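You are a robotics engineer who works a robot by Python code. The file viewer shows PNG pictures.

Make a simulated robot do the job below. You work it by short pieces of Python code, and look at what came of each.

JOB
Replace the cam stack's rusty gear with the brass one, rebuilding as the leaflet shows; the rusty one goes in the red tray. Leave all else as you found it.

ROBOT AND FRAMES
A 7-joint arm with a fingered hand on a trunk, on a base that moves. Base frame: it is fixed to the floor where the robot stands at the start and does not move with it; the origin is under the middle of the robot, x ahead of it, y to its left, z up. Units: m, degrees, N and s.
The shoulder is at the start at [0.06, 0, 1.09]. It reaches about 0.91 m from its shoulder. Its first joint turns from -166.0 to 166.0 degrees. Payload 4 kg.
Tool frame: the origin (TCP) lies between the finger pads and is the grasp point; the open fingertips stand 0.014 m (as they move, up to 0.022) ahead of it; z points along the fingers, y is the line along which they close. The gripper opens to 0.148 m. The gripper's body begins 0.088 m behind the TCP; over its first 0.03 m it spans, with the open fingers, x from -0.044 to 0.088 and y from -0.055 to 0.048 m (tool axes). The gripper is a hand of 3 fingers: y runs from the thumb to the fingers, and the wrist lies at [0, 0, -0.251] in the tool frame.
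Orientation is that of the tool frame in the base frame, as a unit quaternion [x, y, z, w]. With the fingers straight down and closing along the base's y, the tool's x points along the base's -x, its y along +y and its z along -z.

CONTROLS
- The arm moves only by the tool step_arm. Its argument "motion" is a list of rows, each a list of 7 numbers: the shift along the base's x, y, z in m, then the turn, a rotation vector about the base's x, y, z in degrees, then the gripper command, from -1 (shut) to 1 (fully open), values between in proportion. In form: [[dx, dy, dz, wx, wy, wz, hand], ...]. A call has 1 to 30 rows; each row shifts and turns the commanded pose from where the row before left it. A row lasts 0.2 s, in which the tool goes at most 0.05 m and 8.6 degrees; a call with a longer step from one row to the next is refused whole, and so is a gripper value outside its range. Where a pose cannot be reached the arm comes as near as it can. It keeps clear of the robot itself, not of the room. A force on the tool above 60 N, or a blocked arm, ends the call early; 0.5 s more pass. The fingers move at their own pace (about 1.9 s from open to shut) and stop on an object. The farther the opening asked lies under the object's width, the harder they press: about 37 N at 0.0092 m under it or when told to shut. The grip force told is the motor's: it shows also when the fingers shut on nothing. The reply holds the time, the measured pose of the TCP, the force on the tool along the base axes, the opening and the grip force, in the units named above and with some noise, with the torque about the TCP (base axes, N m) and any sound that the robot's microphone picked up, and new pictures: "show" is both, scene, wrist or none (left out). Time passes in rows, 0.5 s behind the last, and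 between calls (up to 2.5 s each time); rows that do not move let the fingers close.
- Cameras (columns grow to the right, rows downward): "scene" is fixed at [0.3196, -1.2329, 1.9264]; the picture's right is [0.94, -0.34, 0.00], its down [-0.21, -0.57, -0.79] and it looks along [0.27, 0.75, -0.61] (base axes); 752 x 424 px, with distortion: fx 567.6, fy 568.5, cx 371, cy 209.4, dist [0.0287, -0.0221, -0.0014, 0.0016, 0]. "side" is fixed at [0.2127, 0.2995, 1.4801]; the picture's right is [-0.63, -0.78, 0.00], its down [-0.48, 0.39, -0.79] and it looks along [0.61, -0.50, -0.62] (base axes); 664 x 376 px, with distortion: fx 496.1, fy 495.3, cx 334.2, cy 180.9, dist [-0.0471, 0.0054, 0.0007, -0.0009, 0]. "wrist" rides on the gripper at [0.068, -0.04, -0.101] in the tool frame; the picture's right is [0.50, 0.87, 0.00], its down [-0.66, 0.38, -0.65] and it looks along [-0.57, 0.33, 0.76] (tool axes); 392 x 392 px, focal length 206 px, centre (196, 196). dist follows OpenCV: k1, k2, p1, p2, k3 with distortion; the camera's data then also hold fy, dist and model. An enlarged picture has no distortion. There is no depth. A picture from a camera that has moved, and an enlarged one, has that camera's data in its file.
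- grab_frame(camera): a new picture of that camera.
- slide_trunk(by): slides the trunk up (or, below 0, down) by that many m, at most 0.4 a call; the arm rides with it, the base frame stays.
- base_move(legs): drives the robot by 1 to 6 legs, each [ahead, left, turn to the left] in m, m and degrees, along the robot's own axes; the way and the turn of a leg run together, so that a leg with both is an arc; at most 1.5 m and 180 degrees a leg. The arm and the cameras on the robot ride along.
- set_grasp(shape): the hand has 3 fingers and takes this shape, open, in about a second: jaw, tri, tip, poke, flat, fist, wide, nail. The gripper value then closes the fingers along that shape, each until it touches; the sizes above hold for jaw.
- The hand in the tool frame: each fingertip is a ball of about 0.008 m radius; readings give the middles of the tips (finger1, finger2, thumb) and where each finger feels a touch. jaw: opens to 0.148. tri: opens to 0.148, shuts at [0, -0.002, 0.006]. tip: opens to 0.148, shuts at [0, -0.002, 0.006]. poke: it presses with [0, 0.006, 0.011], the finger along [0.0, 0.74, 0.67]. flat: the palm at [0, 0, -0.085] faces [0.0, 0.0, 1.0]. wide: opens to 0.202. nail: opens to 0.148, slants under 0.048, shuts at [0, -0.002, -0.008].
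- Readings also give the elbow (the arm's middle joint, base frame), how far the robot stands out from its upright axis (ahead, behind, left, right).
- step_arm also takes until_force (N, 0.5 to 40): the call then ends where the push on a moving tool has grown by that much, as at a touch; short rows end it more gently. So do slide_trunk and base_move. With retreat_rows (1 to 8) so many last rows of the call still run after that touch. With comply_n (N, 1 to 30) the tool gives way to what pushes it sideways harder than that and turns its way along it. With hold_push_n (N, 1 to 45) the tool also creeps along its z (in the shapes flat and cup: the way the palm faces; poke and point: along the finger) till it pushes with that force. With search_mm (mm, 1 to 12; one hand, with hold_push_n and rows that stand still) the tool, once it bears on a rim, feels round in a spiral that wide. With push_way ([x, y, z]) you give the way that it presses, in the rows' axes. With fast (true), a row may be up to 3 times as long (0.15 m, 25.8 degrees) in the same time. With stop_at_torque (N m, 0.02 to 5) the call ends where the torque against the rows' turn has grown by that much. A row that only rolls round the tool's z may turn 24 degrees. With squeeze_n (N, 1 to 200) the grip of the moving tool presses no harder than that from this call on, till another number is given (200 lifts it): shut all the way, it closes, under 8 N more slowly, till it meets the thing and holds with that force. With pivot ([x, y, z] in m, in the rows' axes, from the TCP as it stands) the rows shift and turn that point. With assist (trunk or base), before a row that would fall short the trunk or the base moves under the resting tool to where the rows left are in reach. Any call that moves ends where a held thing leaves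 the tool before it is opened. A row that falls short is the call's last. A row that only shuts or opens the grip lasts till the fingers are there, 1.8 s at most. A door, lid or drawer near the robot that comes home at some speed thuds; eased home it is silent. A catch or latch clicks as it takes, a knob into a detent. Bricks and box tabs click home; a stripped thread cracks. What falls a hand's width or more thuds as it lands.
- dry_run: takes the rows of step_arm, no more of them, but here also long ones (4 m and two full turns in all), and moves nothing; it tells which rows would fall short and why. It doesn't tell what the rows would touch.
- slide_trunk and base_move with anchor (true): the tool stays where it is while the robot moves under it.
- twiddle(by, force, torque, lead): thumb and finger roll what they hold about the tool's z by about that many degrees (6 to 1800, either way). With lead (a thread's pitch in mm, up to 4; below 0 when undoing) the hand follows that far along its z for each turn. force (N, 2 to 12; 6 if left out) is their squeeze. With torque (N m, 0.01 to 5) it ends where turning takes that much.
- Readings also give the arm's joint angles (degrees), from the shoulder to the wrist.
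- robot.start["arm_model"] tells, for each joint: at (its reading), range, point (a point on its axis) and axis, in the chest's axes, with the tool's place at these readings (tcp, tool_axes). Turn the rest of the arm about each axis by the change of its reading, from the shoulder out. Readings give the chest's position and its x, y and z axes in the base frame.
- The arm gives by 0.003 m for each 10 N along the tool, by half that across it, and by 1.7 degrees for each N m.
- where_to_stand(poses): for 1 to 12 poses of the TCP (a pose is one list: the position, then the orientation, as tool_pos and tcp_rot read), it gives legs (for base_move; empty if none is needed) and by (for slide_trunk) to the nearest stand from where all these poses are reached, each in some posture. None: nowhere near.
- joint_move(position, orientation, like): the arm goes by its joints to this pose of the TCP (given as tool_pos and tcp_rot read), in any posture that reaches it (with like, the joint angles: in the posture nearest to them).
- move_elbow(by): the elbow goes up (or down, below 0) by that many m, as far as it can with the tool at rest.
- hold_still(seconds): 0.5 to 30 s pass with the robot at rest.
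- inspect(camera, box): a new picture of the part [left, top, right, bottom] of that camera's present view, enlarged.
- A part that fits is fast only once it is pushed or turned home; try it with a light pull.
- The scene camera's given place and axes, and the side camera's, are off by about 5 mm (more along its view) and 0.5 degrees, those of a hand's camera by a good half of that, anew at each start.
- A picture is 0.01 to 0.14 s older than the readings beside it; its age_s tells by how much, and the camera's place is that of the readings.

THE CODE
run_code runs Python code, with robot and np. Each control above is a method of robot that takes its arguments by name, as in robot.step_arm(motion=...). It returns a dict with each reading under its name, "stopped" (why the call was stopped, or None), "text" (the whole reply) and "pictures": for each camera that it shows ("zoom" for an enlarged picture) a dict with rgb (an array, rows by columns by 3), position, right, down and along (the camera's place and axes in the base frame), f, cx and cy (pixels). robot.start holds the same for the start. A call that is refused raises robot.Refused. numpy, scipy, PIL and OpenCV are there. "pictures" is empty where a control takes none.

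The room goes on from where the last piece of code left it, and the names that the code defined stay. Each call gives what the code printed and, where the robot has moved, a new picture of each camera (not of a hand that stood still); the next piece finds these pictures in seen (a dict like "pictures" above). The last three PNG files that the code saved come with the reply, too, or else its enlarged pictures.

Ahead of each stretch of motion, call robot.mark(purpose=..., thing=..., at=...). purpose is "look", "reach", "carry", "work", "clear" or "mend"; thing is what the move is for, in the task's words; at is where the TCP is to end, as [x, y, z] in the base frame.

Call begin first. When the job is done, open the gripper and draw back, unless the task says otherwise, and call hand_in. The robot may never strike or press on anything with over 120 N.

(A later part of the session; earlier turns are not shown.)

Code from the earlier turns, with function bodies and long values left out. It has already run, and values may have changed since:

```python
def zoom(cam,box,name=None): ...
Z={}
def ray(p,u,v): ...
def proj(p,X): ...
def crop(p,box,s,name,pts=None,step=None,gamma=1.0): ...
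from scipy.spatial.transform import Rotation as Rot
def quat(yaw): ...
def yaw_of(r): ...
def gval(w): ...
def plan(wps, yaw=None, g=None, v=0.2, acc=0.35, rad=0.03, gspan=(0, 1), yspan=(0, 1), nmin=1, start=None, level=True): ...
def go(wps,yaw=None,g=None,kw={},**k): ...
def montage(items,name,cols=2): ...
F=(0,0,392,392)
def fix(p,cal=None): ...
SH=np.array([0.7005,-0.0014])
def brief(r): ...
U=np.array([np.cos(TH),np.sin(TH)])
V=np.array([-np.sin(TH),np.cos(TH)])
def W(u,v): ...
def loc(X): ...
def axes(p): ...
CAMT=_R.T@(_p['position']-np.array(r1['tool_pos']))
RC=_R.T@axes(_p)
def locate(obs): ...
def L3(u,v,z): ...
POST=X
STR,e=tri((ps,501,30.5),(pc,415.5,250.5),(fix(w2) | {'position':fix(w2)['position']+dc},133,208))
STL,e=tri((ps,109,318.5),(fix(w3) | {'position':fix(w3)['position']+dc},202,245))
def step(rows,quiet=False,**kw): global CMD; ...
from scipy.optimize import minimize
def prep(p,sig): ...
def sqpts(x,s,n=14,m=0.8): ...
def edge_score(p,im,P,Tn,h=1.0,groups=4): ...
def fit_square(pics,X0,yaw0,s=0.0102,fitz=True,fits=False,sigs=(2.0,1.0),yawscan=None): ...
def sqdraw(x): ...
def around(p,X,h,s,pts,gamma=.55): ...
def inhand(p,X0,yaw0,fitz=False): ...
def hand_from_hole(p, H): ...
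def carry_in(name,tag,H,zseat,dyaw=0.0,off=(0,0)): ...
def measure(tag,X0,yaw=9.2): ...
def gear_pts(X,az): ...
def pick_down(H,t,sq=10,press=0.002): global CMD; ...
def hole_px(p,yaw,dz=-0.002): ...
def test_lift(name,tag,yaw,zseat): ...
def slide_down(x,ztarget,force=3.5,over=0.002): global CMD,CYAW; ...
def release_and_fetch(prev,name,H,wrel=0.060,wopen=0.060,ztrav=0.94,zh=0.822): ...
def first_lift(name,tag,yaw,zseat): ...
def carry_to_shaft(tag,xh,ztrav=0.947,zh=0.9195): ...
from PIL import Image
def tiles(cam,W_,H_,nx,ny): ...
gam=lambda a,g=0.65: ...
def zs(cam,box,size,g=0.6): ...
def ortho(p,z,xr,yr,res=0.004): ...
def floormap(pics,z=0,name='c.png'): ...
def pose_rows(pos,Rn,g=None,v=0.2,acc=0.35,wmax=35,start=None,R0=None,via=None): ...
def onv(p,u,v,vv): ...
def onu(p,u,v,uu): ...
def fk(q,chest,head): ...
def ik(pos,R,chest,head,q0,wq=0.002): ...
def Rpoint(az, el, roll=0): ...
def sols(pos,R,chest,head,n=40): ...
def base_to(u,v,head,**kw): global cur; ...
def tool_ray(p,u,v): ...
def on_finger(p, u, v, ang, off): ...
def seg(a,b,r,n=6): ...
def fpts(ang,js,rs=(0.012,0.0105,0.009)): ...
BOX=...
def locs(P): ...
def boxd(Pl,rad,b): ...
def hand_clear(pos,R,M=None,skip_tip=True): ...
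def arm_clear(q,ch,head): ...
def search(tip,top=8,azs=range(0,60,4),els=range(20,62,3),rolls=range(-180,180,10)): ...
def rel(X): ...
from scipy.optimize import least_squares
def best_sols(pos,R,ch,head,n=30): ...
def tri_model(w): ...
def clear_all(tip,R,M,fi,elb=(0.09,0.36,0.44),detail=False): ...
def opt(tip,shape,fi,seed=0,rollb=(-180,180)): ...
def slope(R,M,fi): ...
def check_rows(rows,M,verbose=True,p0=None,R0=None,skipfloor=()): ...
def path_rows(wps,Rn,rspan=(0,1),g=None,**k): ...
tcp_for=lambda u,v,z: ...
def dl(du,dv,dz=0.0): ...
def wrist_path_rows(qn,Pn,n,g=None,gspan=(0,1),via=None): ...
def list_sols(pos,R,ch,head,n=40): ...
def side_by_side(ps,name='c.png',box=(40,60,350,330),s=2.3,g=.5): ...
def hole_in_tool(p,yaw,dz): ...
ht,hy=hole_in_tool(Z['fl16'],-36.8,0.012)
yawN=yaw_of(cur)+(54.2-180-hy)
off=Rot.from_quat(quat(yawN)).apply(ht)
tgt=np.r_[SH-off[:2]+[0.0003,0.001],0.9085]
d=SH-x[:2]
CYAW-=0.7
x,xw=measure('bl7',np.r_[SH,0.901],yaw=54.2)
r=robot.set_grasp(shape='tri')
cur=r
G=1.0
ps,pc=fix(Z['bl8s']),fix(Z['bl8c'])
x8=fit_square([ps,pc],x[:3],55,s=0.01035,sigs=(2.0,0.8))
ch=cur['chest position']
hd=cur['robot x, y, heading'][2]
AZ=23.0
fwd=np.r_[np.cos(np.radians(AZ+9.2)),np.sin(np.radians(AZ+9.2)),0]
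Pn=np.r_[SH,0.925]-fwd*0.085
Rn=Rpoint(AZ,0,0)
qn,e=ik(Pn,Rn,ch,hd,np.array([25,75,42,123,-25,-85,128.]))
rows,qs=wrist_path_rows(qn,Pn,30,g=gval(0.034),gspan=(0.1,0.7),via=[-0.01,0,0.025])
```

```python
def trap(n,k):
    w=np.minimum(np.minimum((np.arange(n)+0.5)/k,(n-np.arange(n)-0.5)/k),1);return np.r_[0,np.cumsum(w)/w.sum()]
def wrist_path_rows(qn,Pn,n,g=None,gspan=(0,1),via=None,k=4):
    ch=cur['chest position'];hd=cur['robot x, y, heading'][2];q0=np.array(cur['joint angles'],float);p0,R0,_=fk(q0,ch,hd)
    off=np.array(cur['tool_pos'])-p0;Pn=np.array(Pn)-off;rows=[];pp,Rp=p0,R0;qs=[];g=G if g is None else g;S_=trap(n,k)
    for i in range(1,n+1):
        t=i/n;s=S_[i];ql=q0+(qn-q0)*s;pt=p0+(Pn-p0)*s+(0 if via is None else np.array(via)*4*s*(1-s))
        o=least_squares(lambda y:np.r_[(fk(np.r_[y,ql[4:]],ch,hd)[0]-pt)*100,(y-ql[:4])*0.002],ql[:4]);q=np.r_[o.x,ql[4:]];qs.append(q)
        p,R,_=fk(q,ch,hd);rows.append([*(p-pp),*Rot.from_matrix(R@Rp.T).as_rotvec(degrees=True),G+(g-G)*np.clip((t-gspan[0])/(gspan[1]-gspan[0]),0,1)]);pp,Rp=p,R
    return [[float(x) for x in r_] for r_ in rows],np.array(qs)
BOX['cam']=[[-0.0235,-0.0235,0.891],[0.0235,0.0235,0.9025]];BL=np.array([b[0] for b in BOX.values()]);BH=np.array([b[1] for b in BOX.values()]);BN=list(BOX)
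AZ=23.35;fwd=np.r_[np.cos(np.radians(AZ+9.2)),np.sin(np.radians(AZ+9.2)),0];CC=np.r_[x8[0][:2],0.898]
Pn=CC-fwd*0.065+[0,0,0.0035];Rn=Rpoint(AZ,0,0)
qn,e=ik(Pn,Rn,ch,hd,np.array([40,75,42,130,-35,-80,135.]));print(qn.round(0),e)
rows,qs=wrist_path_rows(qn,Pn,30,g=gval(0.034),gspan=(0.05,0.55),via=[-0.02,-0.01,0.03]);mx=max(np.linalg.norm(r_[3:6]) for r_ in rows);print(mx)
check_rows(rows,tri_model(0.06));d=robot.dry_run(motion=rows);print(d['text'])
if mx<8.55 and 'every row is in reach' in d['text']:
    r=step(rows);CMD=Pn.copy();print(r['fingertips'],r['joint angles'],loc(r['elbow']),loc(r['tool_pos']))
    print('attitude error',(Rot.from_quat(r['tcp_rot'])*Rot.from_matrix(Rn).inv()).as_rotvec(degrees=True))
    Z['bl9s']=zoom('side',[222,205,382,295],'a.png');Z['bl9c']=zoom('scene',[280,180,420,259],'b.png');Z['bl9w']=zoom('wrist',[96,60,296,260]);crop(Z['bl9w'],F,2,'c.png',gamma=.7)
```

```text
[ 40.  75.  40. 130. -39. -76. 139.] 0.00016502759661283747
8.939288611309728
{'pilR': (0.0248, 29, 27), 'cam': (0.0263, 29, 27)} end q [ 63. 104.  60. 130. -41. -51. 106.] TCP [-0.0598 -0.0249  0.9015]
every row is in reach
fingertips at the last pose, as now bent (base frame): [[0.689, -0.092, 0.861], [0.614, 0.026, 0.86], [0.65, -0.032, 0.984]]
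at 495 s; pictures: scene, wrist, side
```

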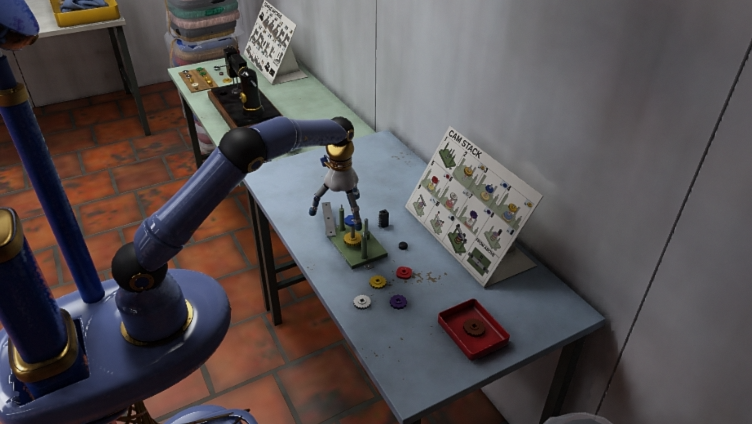

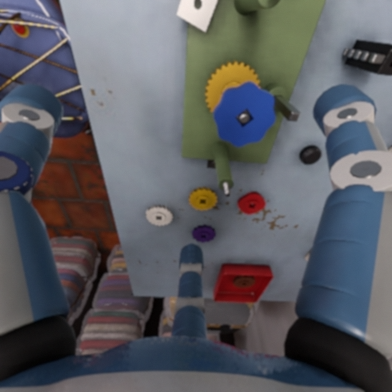

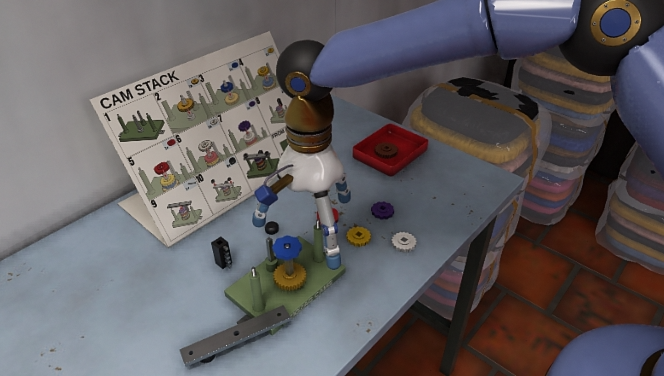

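```python
rows,qs=wrist_path_rows(qn,Pn,30,g=gval(0.034),gspan=(0.05,0.55),via=[-0.02,-0.01,0.03],k=2.5);mx=max(np.linalg.norm(r_[3:6]) for r_ in rows);print(mx)
if mx<8.58:
    r=step(rows);CMD=Pn.copy();print(r['fingertips'],r['joint angles'],loc(r['elbow']),loc(r['tool_pos']))
    print('attitude error',(Rot.from_quat(r['tcp_rot'])*Rot.from_matrix(Rn).inv()).as_rotvec(degrees=True))
    Z['bl9s']=zoom('side',[222,205,382,295],'a.png');Z['bl9c']=zoom('scene',[280,180,420,259],'b.png');Z['bl9w']=zoom('wrist',[96,60,296,260]);crop(Z['bl9w'],F,2,'c.png',gamma=.7)
```

```text
8.411685679964771
t 502.1 pos [ 0.6459 -0.0359  0.9024] yaw -104.8 tilt [48.41 30.65] F [-0.4, 0.0, -0.3] T [0.03, -0.02, -0.01] w 0.0341 gf 0.1 j7 106.4
[[0.0219, 0.0134, 0.0051], [-0.0225, 0.0121, 0.0053], [0.0007, -0.0258, 0.006]] [63.7, 103.4, 60.0, 130.1, -41.0, -51.3, 106.4] [-0.4084 -0.4119  0.9909] [-0.0594 -0.0253  0.9024]
attitude error [-0.0847 -0.3231 -0.2106]
at 502 s; pictures: scene, wrist, side, a.png, b.png, c.png
```

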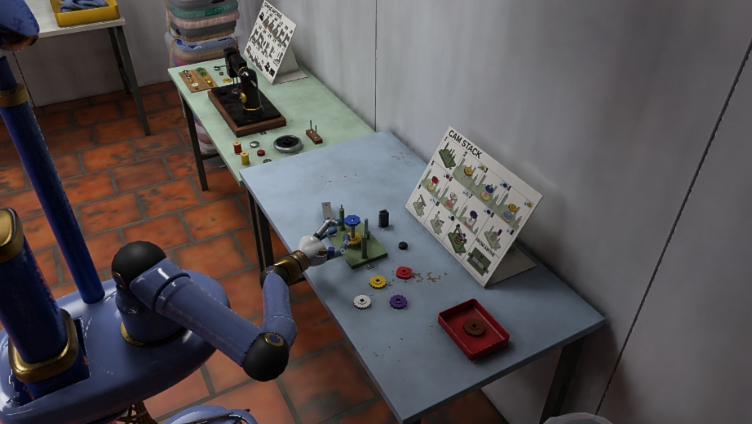

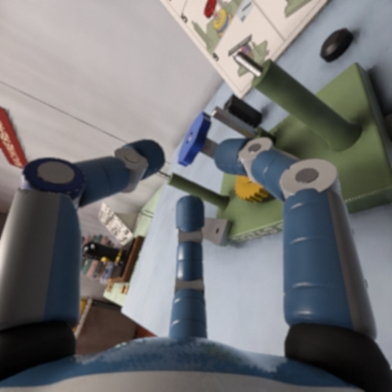

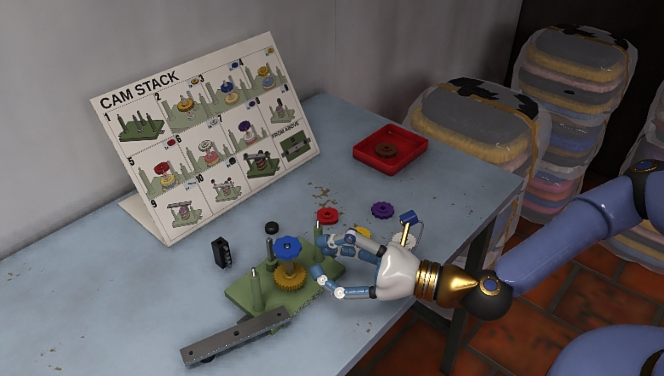

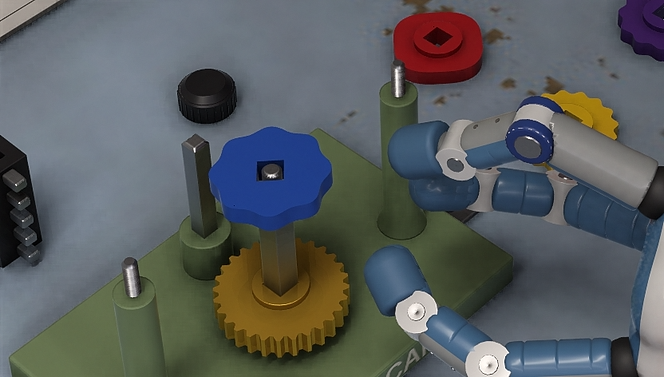

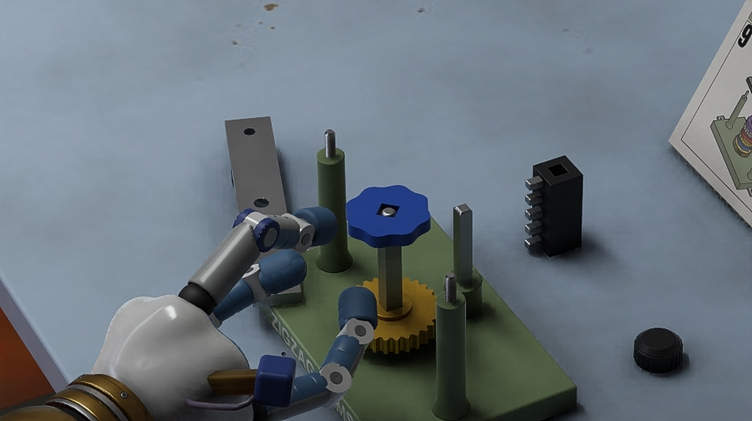

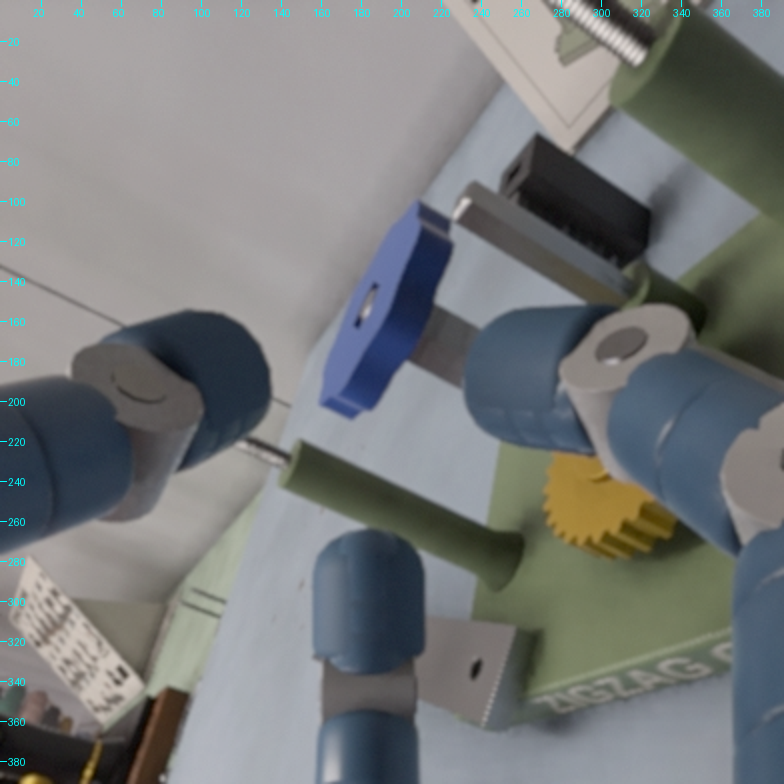

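```python
Z['bl9z']=zoom('wrist',[165,95,265,195]);pz=fix(Z['bl9z'])
HC=np.r_[x8[0][:2],0.9022]
crop(pz,F,3,'c.png',gamma=.7,pts=proj(pz,np.vstack([sqdraw(x8[0]),sqdraw(np.r_[POST,9.2,0.0075])])))
R=axes(pz)@RC.T;t=pz['position']-R@CAMT;print('TCP by picture data',t,cur['tool_pos'],CMD)
# the thumb's joints as the fixed cameras should see them
ps,pc=fix(Z['bl9s']),fix(Z['bl9c']);Rm=Rot.from_quat(cur['tcp_rot']).as_matrix()
tipsW=np.array([[0.0217,0.0125,0.006],[-0.0217,0.0125,0.006],[0,-0.025,0.006]])@Rm.T+CMD
def ballpts(p,C,r):
    u=proj(p,C);k=p['f']*r/((C-p['position'])@np.array(p['along']));a=np.linspace(0,2*np.pi,24,endpoint=False);return u+k*np.c_[np.cos(a),np.sin(a)]
crop(ps,(340,90,520,340),4,'a.png',gamma=.7,pts=np.vstack([ballpts(ps,C,0.009) for C in tipsW]))
crop(pc,(230,190,400,370),5,'b.png',gamma=.6,pts=np.vstack([ballpts(pc,C,0.009) for C in tipsW]))
```

```text
TCP by picture data [ 0.6456 -0.035   0.8994] [0.6459, -0.0359, 0.9024] [ 0.6455 -0.0355  0.9015]
at 502 s; pictures: c.png, a.png, b.png
```

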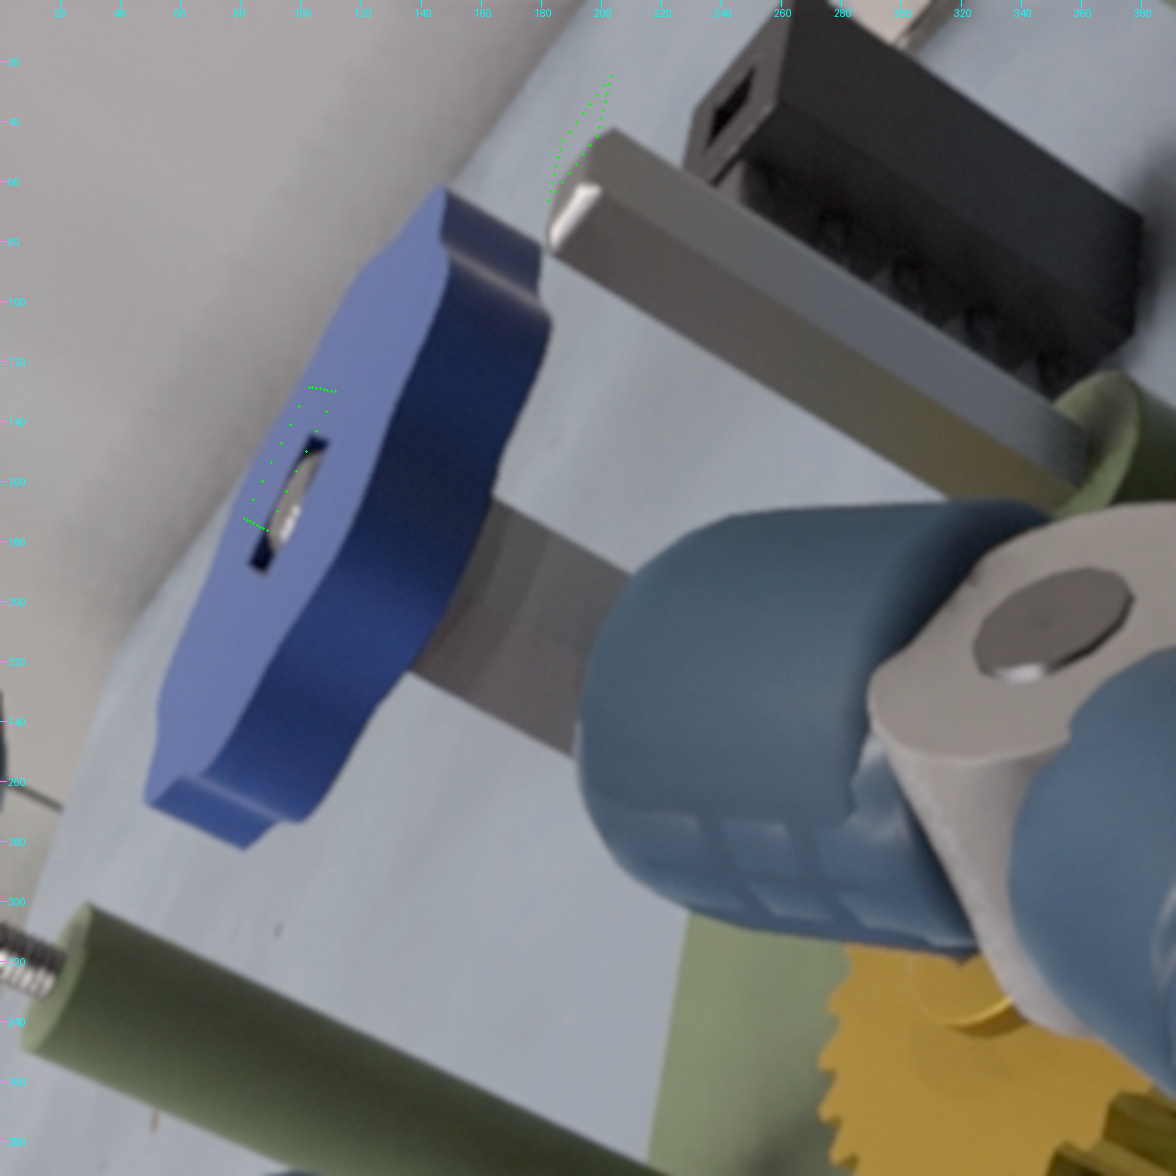

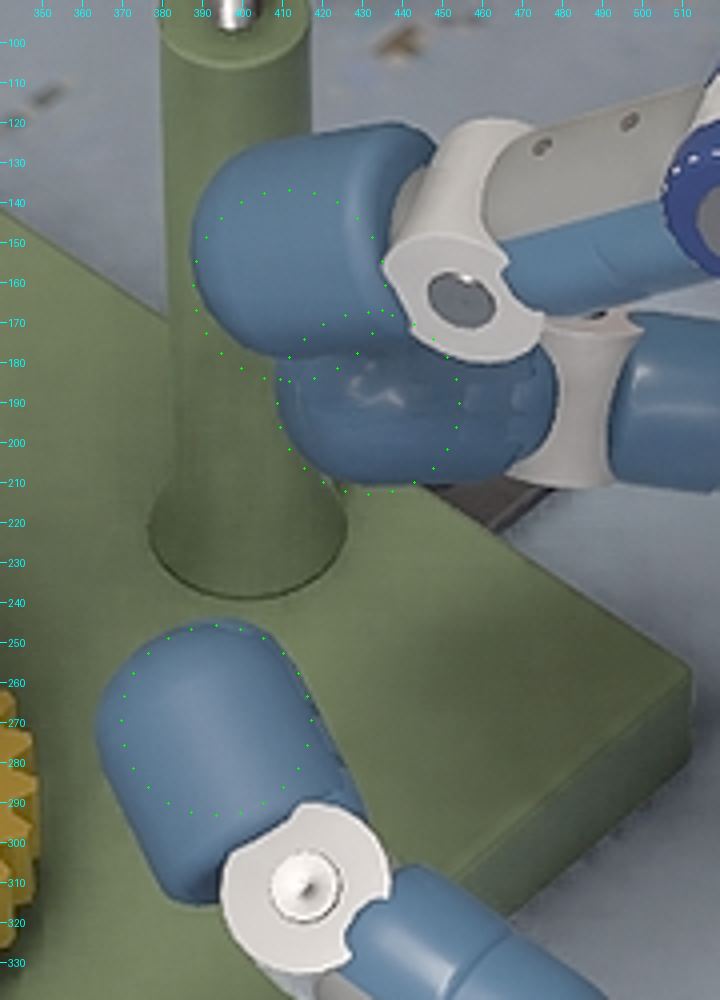

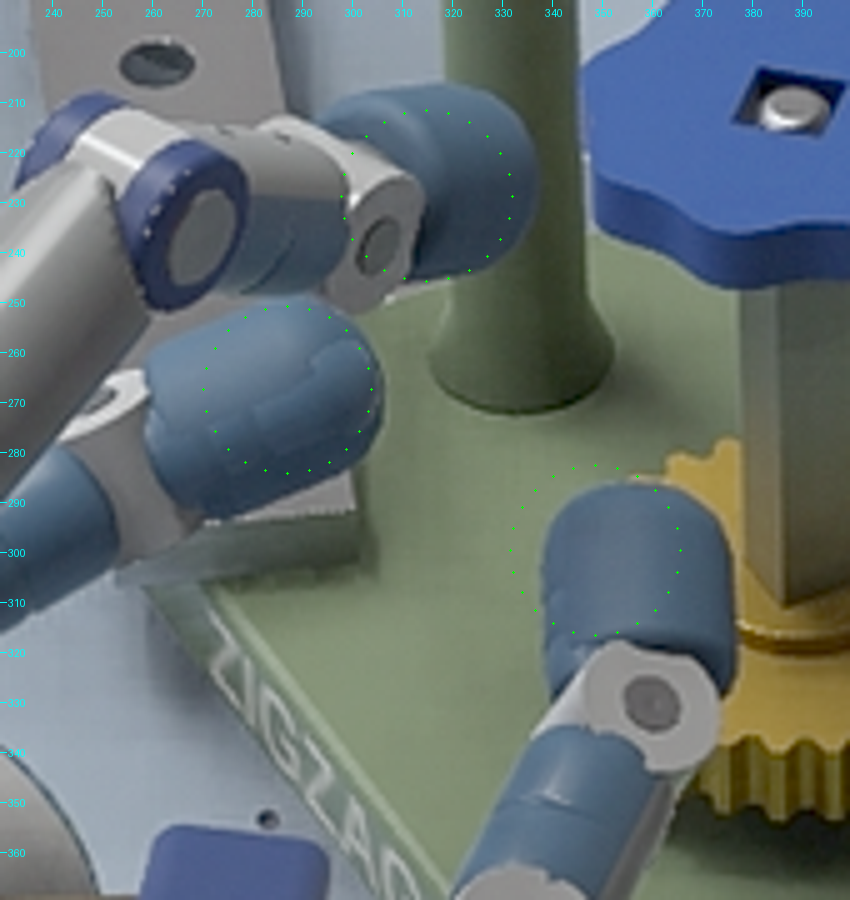

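```python
def tri2(p1,uv1,p2,uv2):
    A=np.zeros((3,3));b=np.zeros(3)
    for p,uv in ((p1,uv1),(p2,uv2)):
        o,d=ray(p,*uv);M=np.eye(3)-np.outer(d,d);A+=M;b+=M@o
    X=np.linalg.solve(A,b);return X,np.linalg.norm(np.cross(ray(p1,*uv1)[1],X-p1['position']))
T3=[tri2(ps,a,pc,b) for a,b in (((431.5,187),(356.8,305)),((389,269),(288,267)),((412,154),(318,225.7)))]
for X,e in T3: print((Rm.T@(X-CMD)).round(4),round(e,4))
Cm=np.mean([X for X,e in T3],0);print('tips centre in tool',Rm.T@(Cm-CMD),'cam centre in tool',Rm.T@(CC-CMD))
Z['bl9y']=zoom('wrist',[150,130,250,230])
obs=[(Z['bl9z'],96,167,HC),(Z['bl9z'],192,62,POST),(Z['bl9w'],312,14,np.r_[STR[:2],0.8965]),(Z['bl9w'],146,231,np.r_[STL[:2],0.8925])]
tt,dd,err=locate(obs);print(Rm.T@(tt-CMD),err)
tt,dd,err=locate(obs[:2]+obs[3:]);print(Rm.T@(tt-CMD),err)
```

```text
[0.0259 0.0152 0.0076] 0.0001
[-0.0219  0.0129  0.0075] 0.0004
[ 0.0015 -0.0272  0.0066] 0.0002
tips centre in tool [0.0018 0.0003 0.0072] cam centre in tool [-0.0003  0.0038  0.065 ]
[ 0.0027 -0.     -0.0001] [0.0003 0.0004 0.0004 0.0006]
[ 0.0033 -0.0004 -0.0013] [0.0004 0.0001 0.0005]
at 502 s; pictures: 693_zoom.png
```

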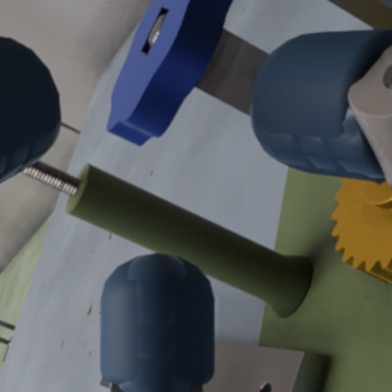

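```python
robot.mark(purpose="mend",thing="blue cam (grip it by its faces)",at=list(CMD+Rn@[-0.0023,0.0095,0.0417]))
rows=plan([CMD+Rn@[-0.0023,0.0095,0.018],CMD+Rn@[-0.0023,0.0095,0.0417]],None,None,v=0.03,acc=0.1,rad=0.008,start=CMD)
check_rows(rows,tri_model(0.036))
r=step(rows,until_force=3);print(r['fingertips'],loc(r['tool_pos']))
def look_h(tag):
    Z[tag+'s']=zoom('side',[250,215,360,277]);Z[tag+'c']=zoom('scene',[305,195,400,249]);Z[tag+'w']=zoom('wrist',[121,108,261,248])
    Image.fromarray(gam(Z[tag+'s']['rgb'],.7)).resize((1328,752),Image.BICUBIC).save('a.png');Image.fromarray(gam(Z[tag+'c']['rgb'],.6)).resize((1316,742),Image.BICUBIC).save('b.png');crop(Z[tag+'w'],F,2,'c.png',gamma=.6)
look_h('bl10')
```

```text
{'pilR': (0.0135, 10, 22), 'shaft': (0.0113, 10, 13), 'plate': (0.0393, 10, 19), 'gear': (0.0304, 10, 23), 'cam': (0.0021, 10, 27)} end q [ 57. 105.  63. 123. -40. -50. 107.] TCP [-0.022  -0.0067  0.8929]
t 504.8 pos [ 0.6792 -0.0104  0.8928] yaw -104.8 tilt [48.41 30.65] F [0.1, 0.1, -0.1] T [0.01, -0.01, 0.0] w 0.0341 gf 0.2 j7 110.8
[[0.0219, 0.0134, 0.0051], [-0.0225, 0.0121, 0.0053], [0.0007, -0.0258, 0.006]] [-0.0225 -0.0055  0.8928]
at 505 s; pictures: scene, wrist, side, a.png, b.png, c.png
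```

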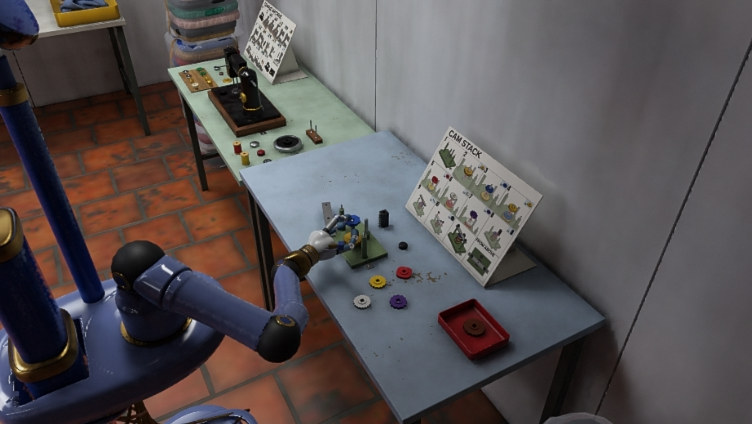

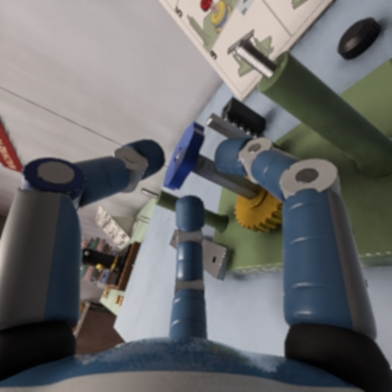

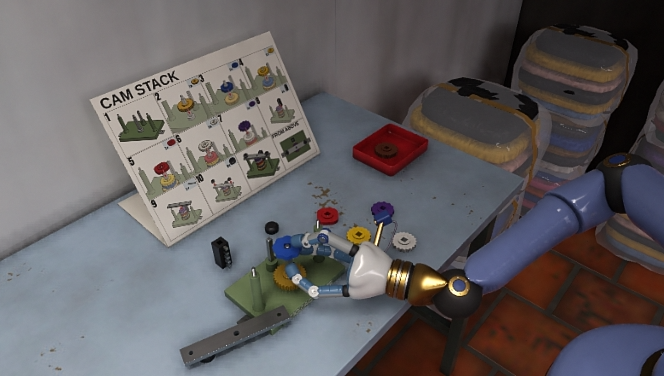

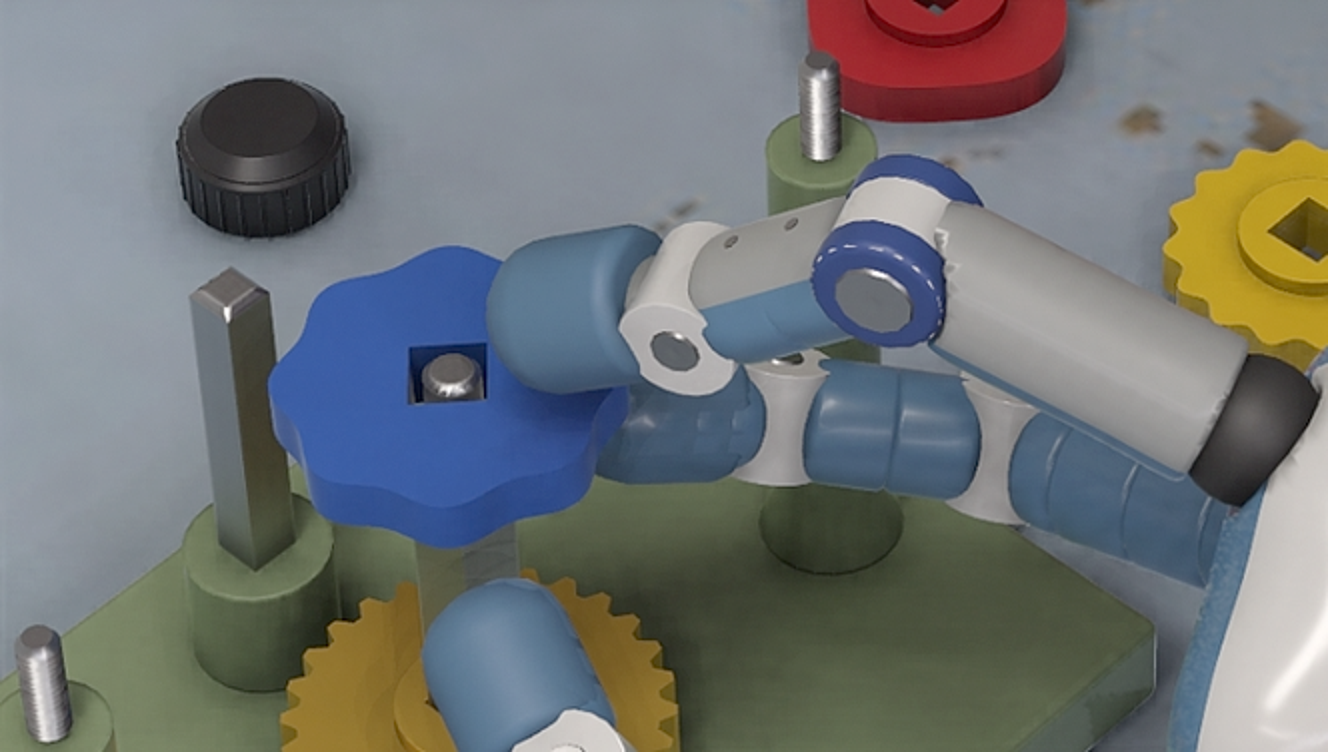

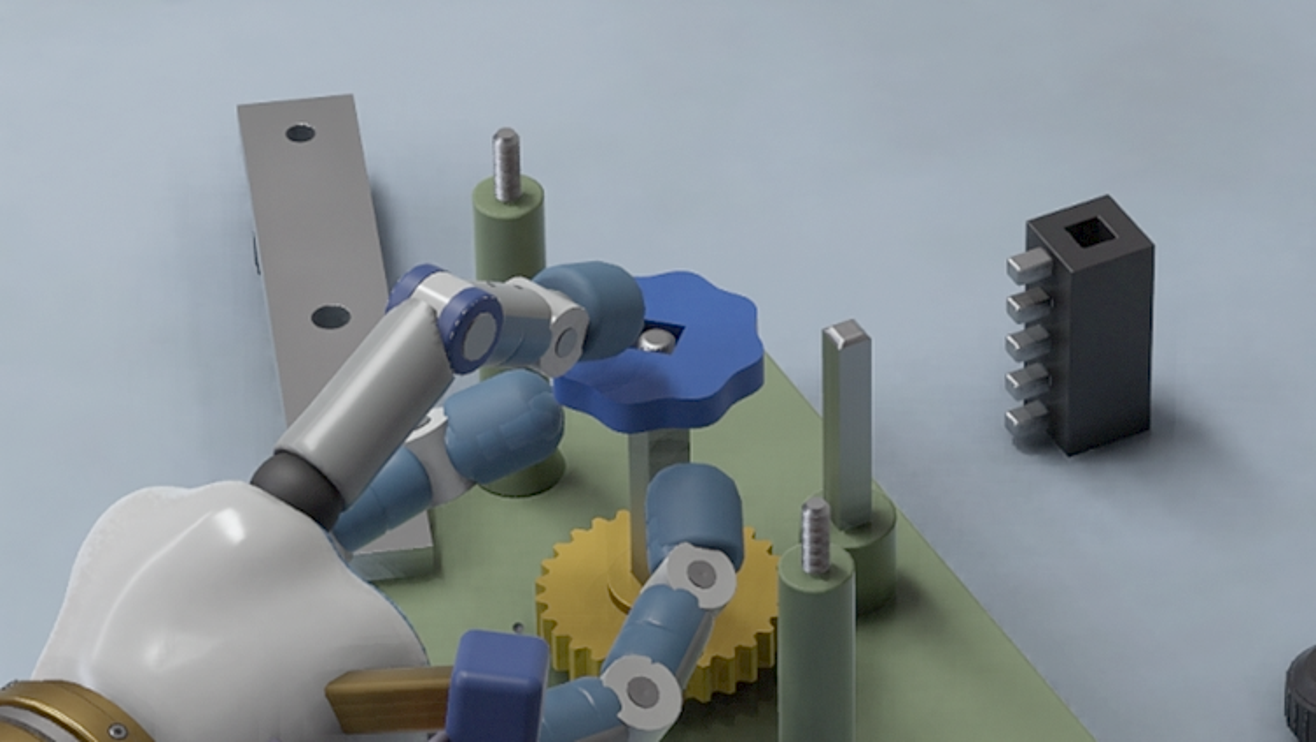

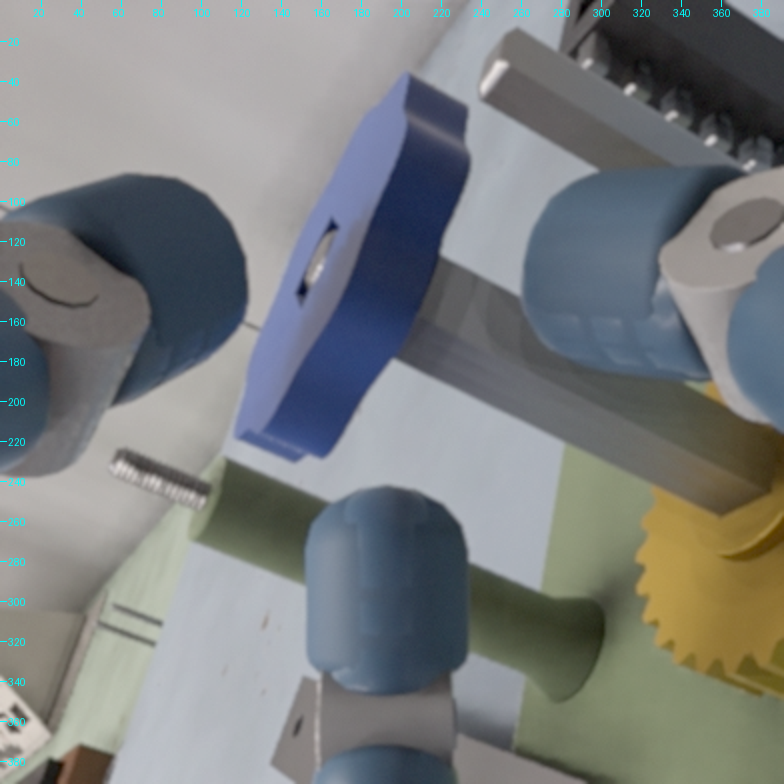

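```python
ps,pc=fix(Z['bl10s']),fix(Z['bl10c']);print(Z['bl10s']['rgb'].shape,Z['bl10c']['rgb'].shape)
k=1316/752
for n,a,b in (('thumb',(556,324),(596,311)),('f2',(492,650),(517,419))):
    X,e=tri2(ps,np.array(a)/2,pc,np.array(b)/k);print(n,(Rn.T@(X-CC)).round(4),round(e,4))
r=step([[0,0,0,0,0,0,-1]],squeeze_n=6);print(r['fingertips'])
r=robot.hold_still(seconds=1.0);cur=r;brief(r);print(r['fingertips'])
look_h('bl11')
```

```text
(377, 664, 3) (421, 752, 3)
thumb [-0.0012 -0.0202 -0.0169] 0.0001
f2 [-0.0243  0.0202 -0.0159] 0.0011
t 506.1 pos [ 0.6791 -0.0105  0.8928] yaw -104.8 tilt [48.41 30.65] F [-0.07, 0.02, 0.27] T [0.01, 0.01, 0.01] w 0.0081 gf 3.8 j7 110.8 | touch: [None, [-0.0074, -0.0021, 0.0066], [-0.0003, -0.01, 0.007]]
[[0.0104, 0.0055, 0.0061], [-0.0069, 0.0055, 0.0071], [0.0003, -0.0164, 0.0062]]
t 507.1 pos [ 0.6791 -0.0105  0.8928] yaw -104.8 tilt [48.41 30.65] F [0.2, -0.03, 0.04] T [0.04, -0.02, -0.02] w 0.0089 gf 6.3 j7 110.8 | touch: [None, None, [0.0009, -0.0103, 0.0053]]
[[0.0053, 0.0051, 0.0048], [-0.0056, 0.0054, 0.0056], [-0.0001, -0.0145, 0.0052]]
at 507 s; pictures: scene, wrist, side, a.png, b.png, c.png
```

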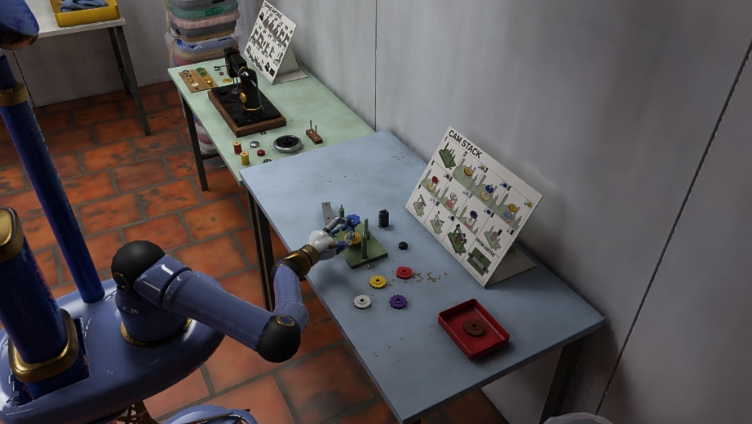

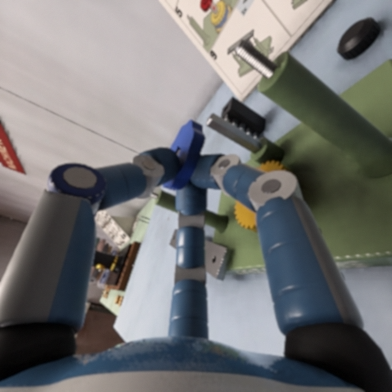

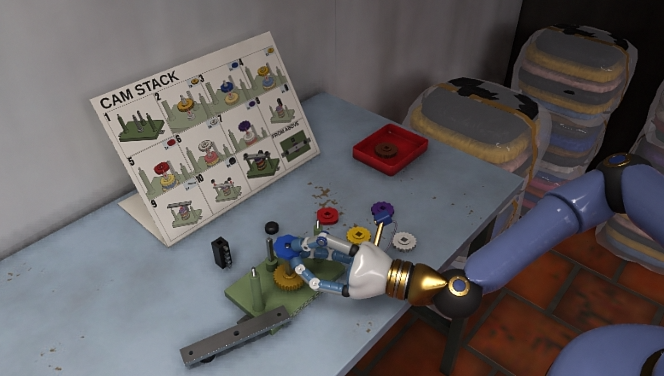

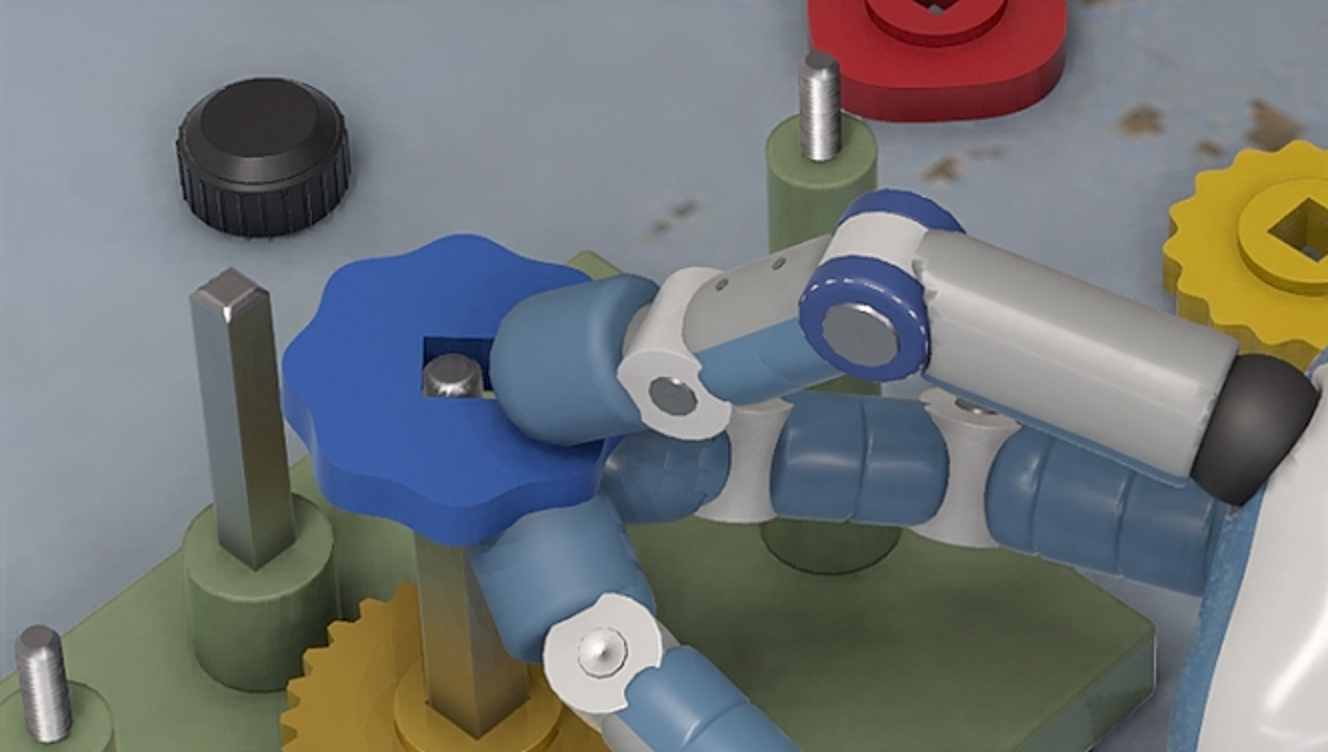

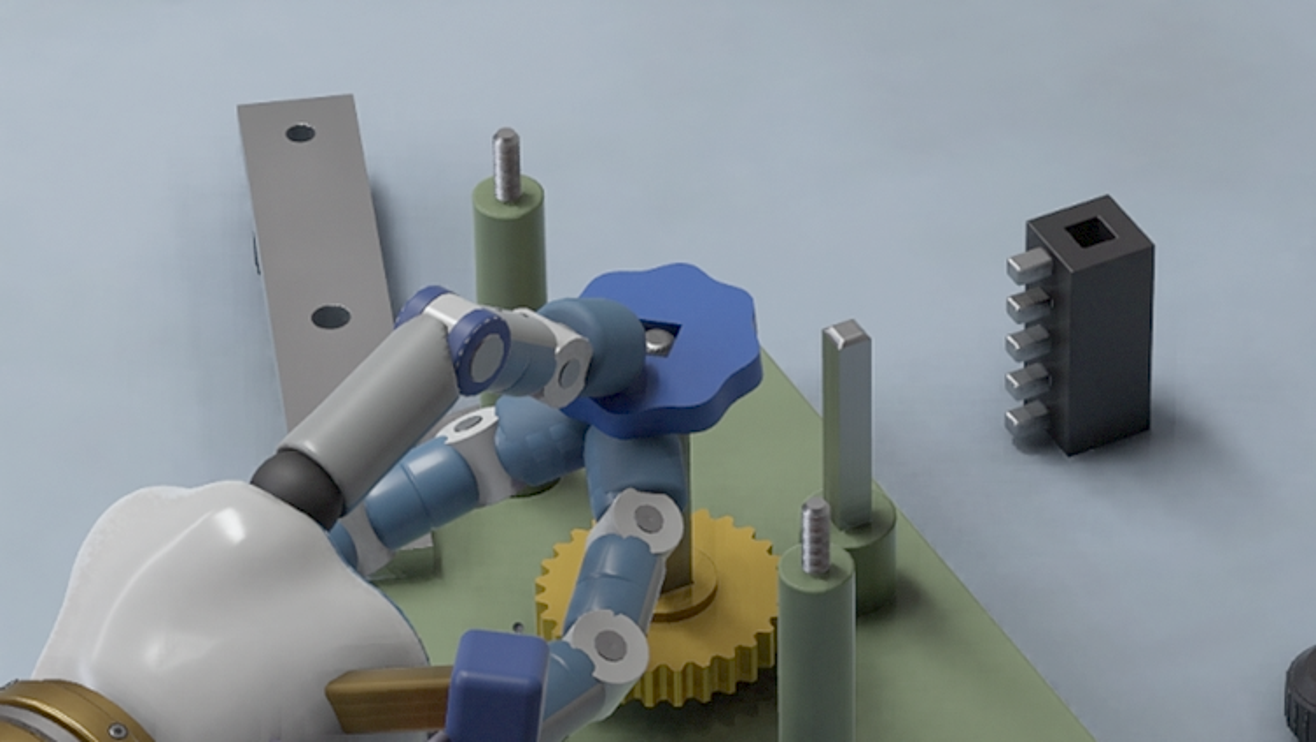

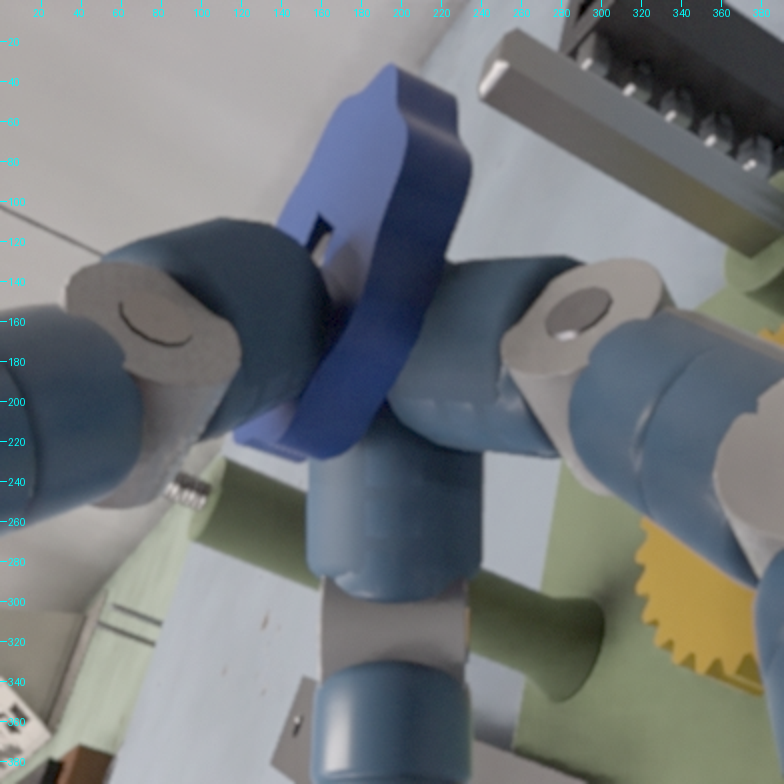

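```python
# outline of the blue cam from the clear picture on the tip
ps,pc=fix(Z['bl8s']),fix(Z['bl8c'])
def cam_pts(r0,a,n=96,lobes=8):
    th=np.linspace(0,2*np.pi,n,endpoint=False);r=r0+a*np.cos(lobes*th);P=np.c_[r*np.cos(th),r*np.sin(th),0*th]
    T=np.roll(P,-1,0)-np.roll(P,1,0);N=np.c_[T[:,1],-T[:,0],0*th];return P,N/np.linalg.norm(N,axis=1)[:,None]
P,N=cam_pts(0.0223,0.0011);Rz=Rot.from_euler('z',x8[0][3],degrees=True)
montage([around(ps,x8[0][:3],120,3,Rz.apply(P)+x8[0][:3]),around(pc,x8[0][:3],72,5,Rz.apply(P)+x8[0][:3])],'a.png')
```

```text
at 507 s; pictures: a.png
```

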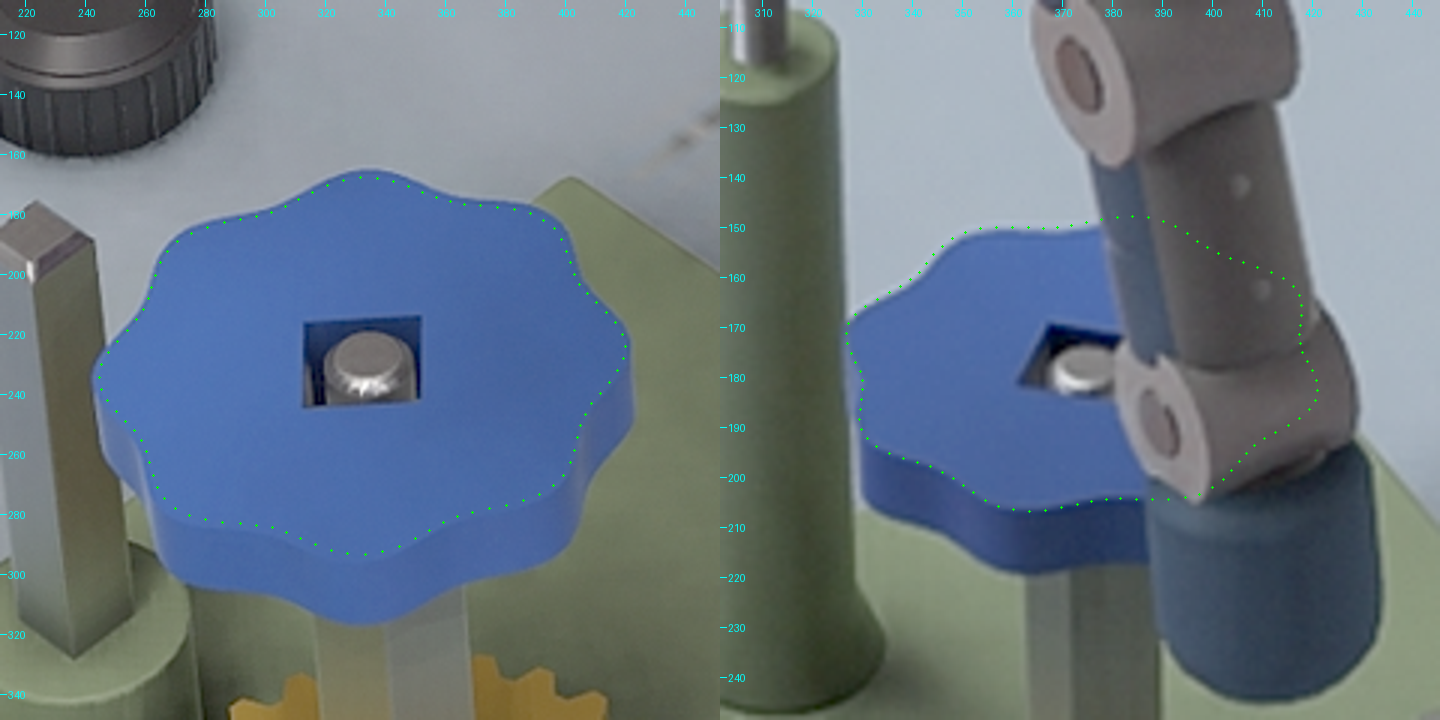

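```python
def cam_model(r0=0.0225,a=0.0011,hub=False):
    th=np.linspace(0,2*np.pi,128,endpoint=False);r=r0+a*np.cos(8*th);P=np.c_[r*np.cos(th),r*np.sin(th),0*th];T=np.roll(P,-1,0)-np.roll(P,1,0);T/=np.linalg.norm(T,axis=1)[:,None]
    Ps,Ts=sqpts(np.array([0,0,0.0025 if hub else 0,0.]),0.01035,n=8)
    return P,T,Ps,Ts
def fit_cam(pics,X0,R0,hub=False,sigs=(3.,1.5,0.8),r0=0.0225):
    # origin: middle of the upper face of the disc
    P,T,Ps,Ts=cam_model(r0,hub=hub);Nn=np.c_[T[:,1],-T[:,0],0*T[:,0]];X=np.array(X0,float);R=R0
    th=np.linspace(0,2*np.pi,32,endpoint=False);Ph=np.c_[0.012*np.cos(th),0.012*np.sin(th),0.0025+0*th];Th=np.c_[-np.sin(th),np.cos(th),0*th]
    for sig in sigs:
        ims=[prep(p,sig) for p in pics];sets=[]
        for p in pics:
            dv=R.inv().apply(p['position']-X);rad=P/np.linalg.norm(P,axis=1)[:,None];i=np.argsort(-(rad@dv))[:48];i=i[np.argsort(np.cross(rad[i],dv)[:,2])]
            sets.append((np.vstack([P,Ps,P[i]-[0,0,0.0085]]+([Ph] if hub else [])),np.vstack([T,Ts,T[i]]+([Th] if hub else []))))
        def f(y):
            Ry=Rot.from_rotvec(y[3:]*0.05)*R;return -sum(edge_score(p,im,Ry.apply(A)+X+y[:3]*1e-3,Ry.apply(B),h=max(sig,1),groups=len(A)//8) for p,im,(A,B) in zip(pics,ims,sets))
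        o=minimize(f,np.zeros(6),method='Nelder-Mead',options=dict(initial_simplex=np.vstack([np.zeros(6),np.eye(6)*0.25*sig]),xatol=0.01,fatol=1e-5,maxiter=1500))
        X=X+o.x[:3]*1e-3;R=Rot.from_rotvec(o.x[3:]*0.05)*R
    return X,R,-o.fun
def cam_draw(X,R,hub=False):
    P,T,Ps,Ts=cam_model(hub=hub);return R.apply(np.vstack([P[::2],Ps,P[::4]-[0,0,0.0085]]))+X
def cam_report(X,R):
    n=R.apply([0,0,1]);e=R.apply([1,0,0]);print('centre',loc(X).round(4),'normal (u,v) deg',np.degrees(np.arcsin([n[:2]@U,n[:2]@V])).round(1),'yaw',round(np.degrees(np.arctan2(e[1],e[0])),1))
X,R,s=fit_cam([fix(Z['bl10s']),fix(Z['bl10c'])],x8[0][:3],Rz);cam_report(X,R);print(s)
ps,pc=fix(Z['bl11s']),fix(Z['bl11c'])
X,R,s=max((fit_cam([ps,pc],x8[0][:3]+[0,0,0.001],Rot.from_rotvec(Rn[:,0]*np.radians(t_))*Rz) for t_ in (4,8,12)),key=lambda a:a[2]);cam_report(X,R);print(s)
montage([around(ps,X,120,3,cam_draw(X,R)),around(pc,X,90,4,cam_draw(X,R))],'a.png');XG,RG=X,R
print('in tool: centre',Rn.T@(X-CMD),'normal',Rn.T@R.apply([0,0,1]))
```

```text
centre [0.0003 0.0009 0.9021] normal (u,v) deg [-0.2  2.1] yaw 54.6
19.616239547729492
centre [-0.0012 -0.0004  0.9032] normal (u,v) deg [-7.2 -0.9] yaw 54.4
18.930988311767578
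in tool: centre [ 0.003  -0.0112  0.0218] normal [-0.0347 -0.9921 -0.1207]
at 507 s; pictures: a.png
```

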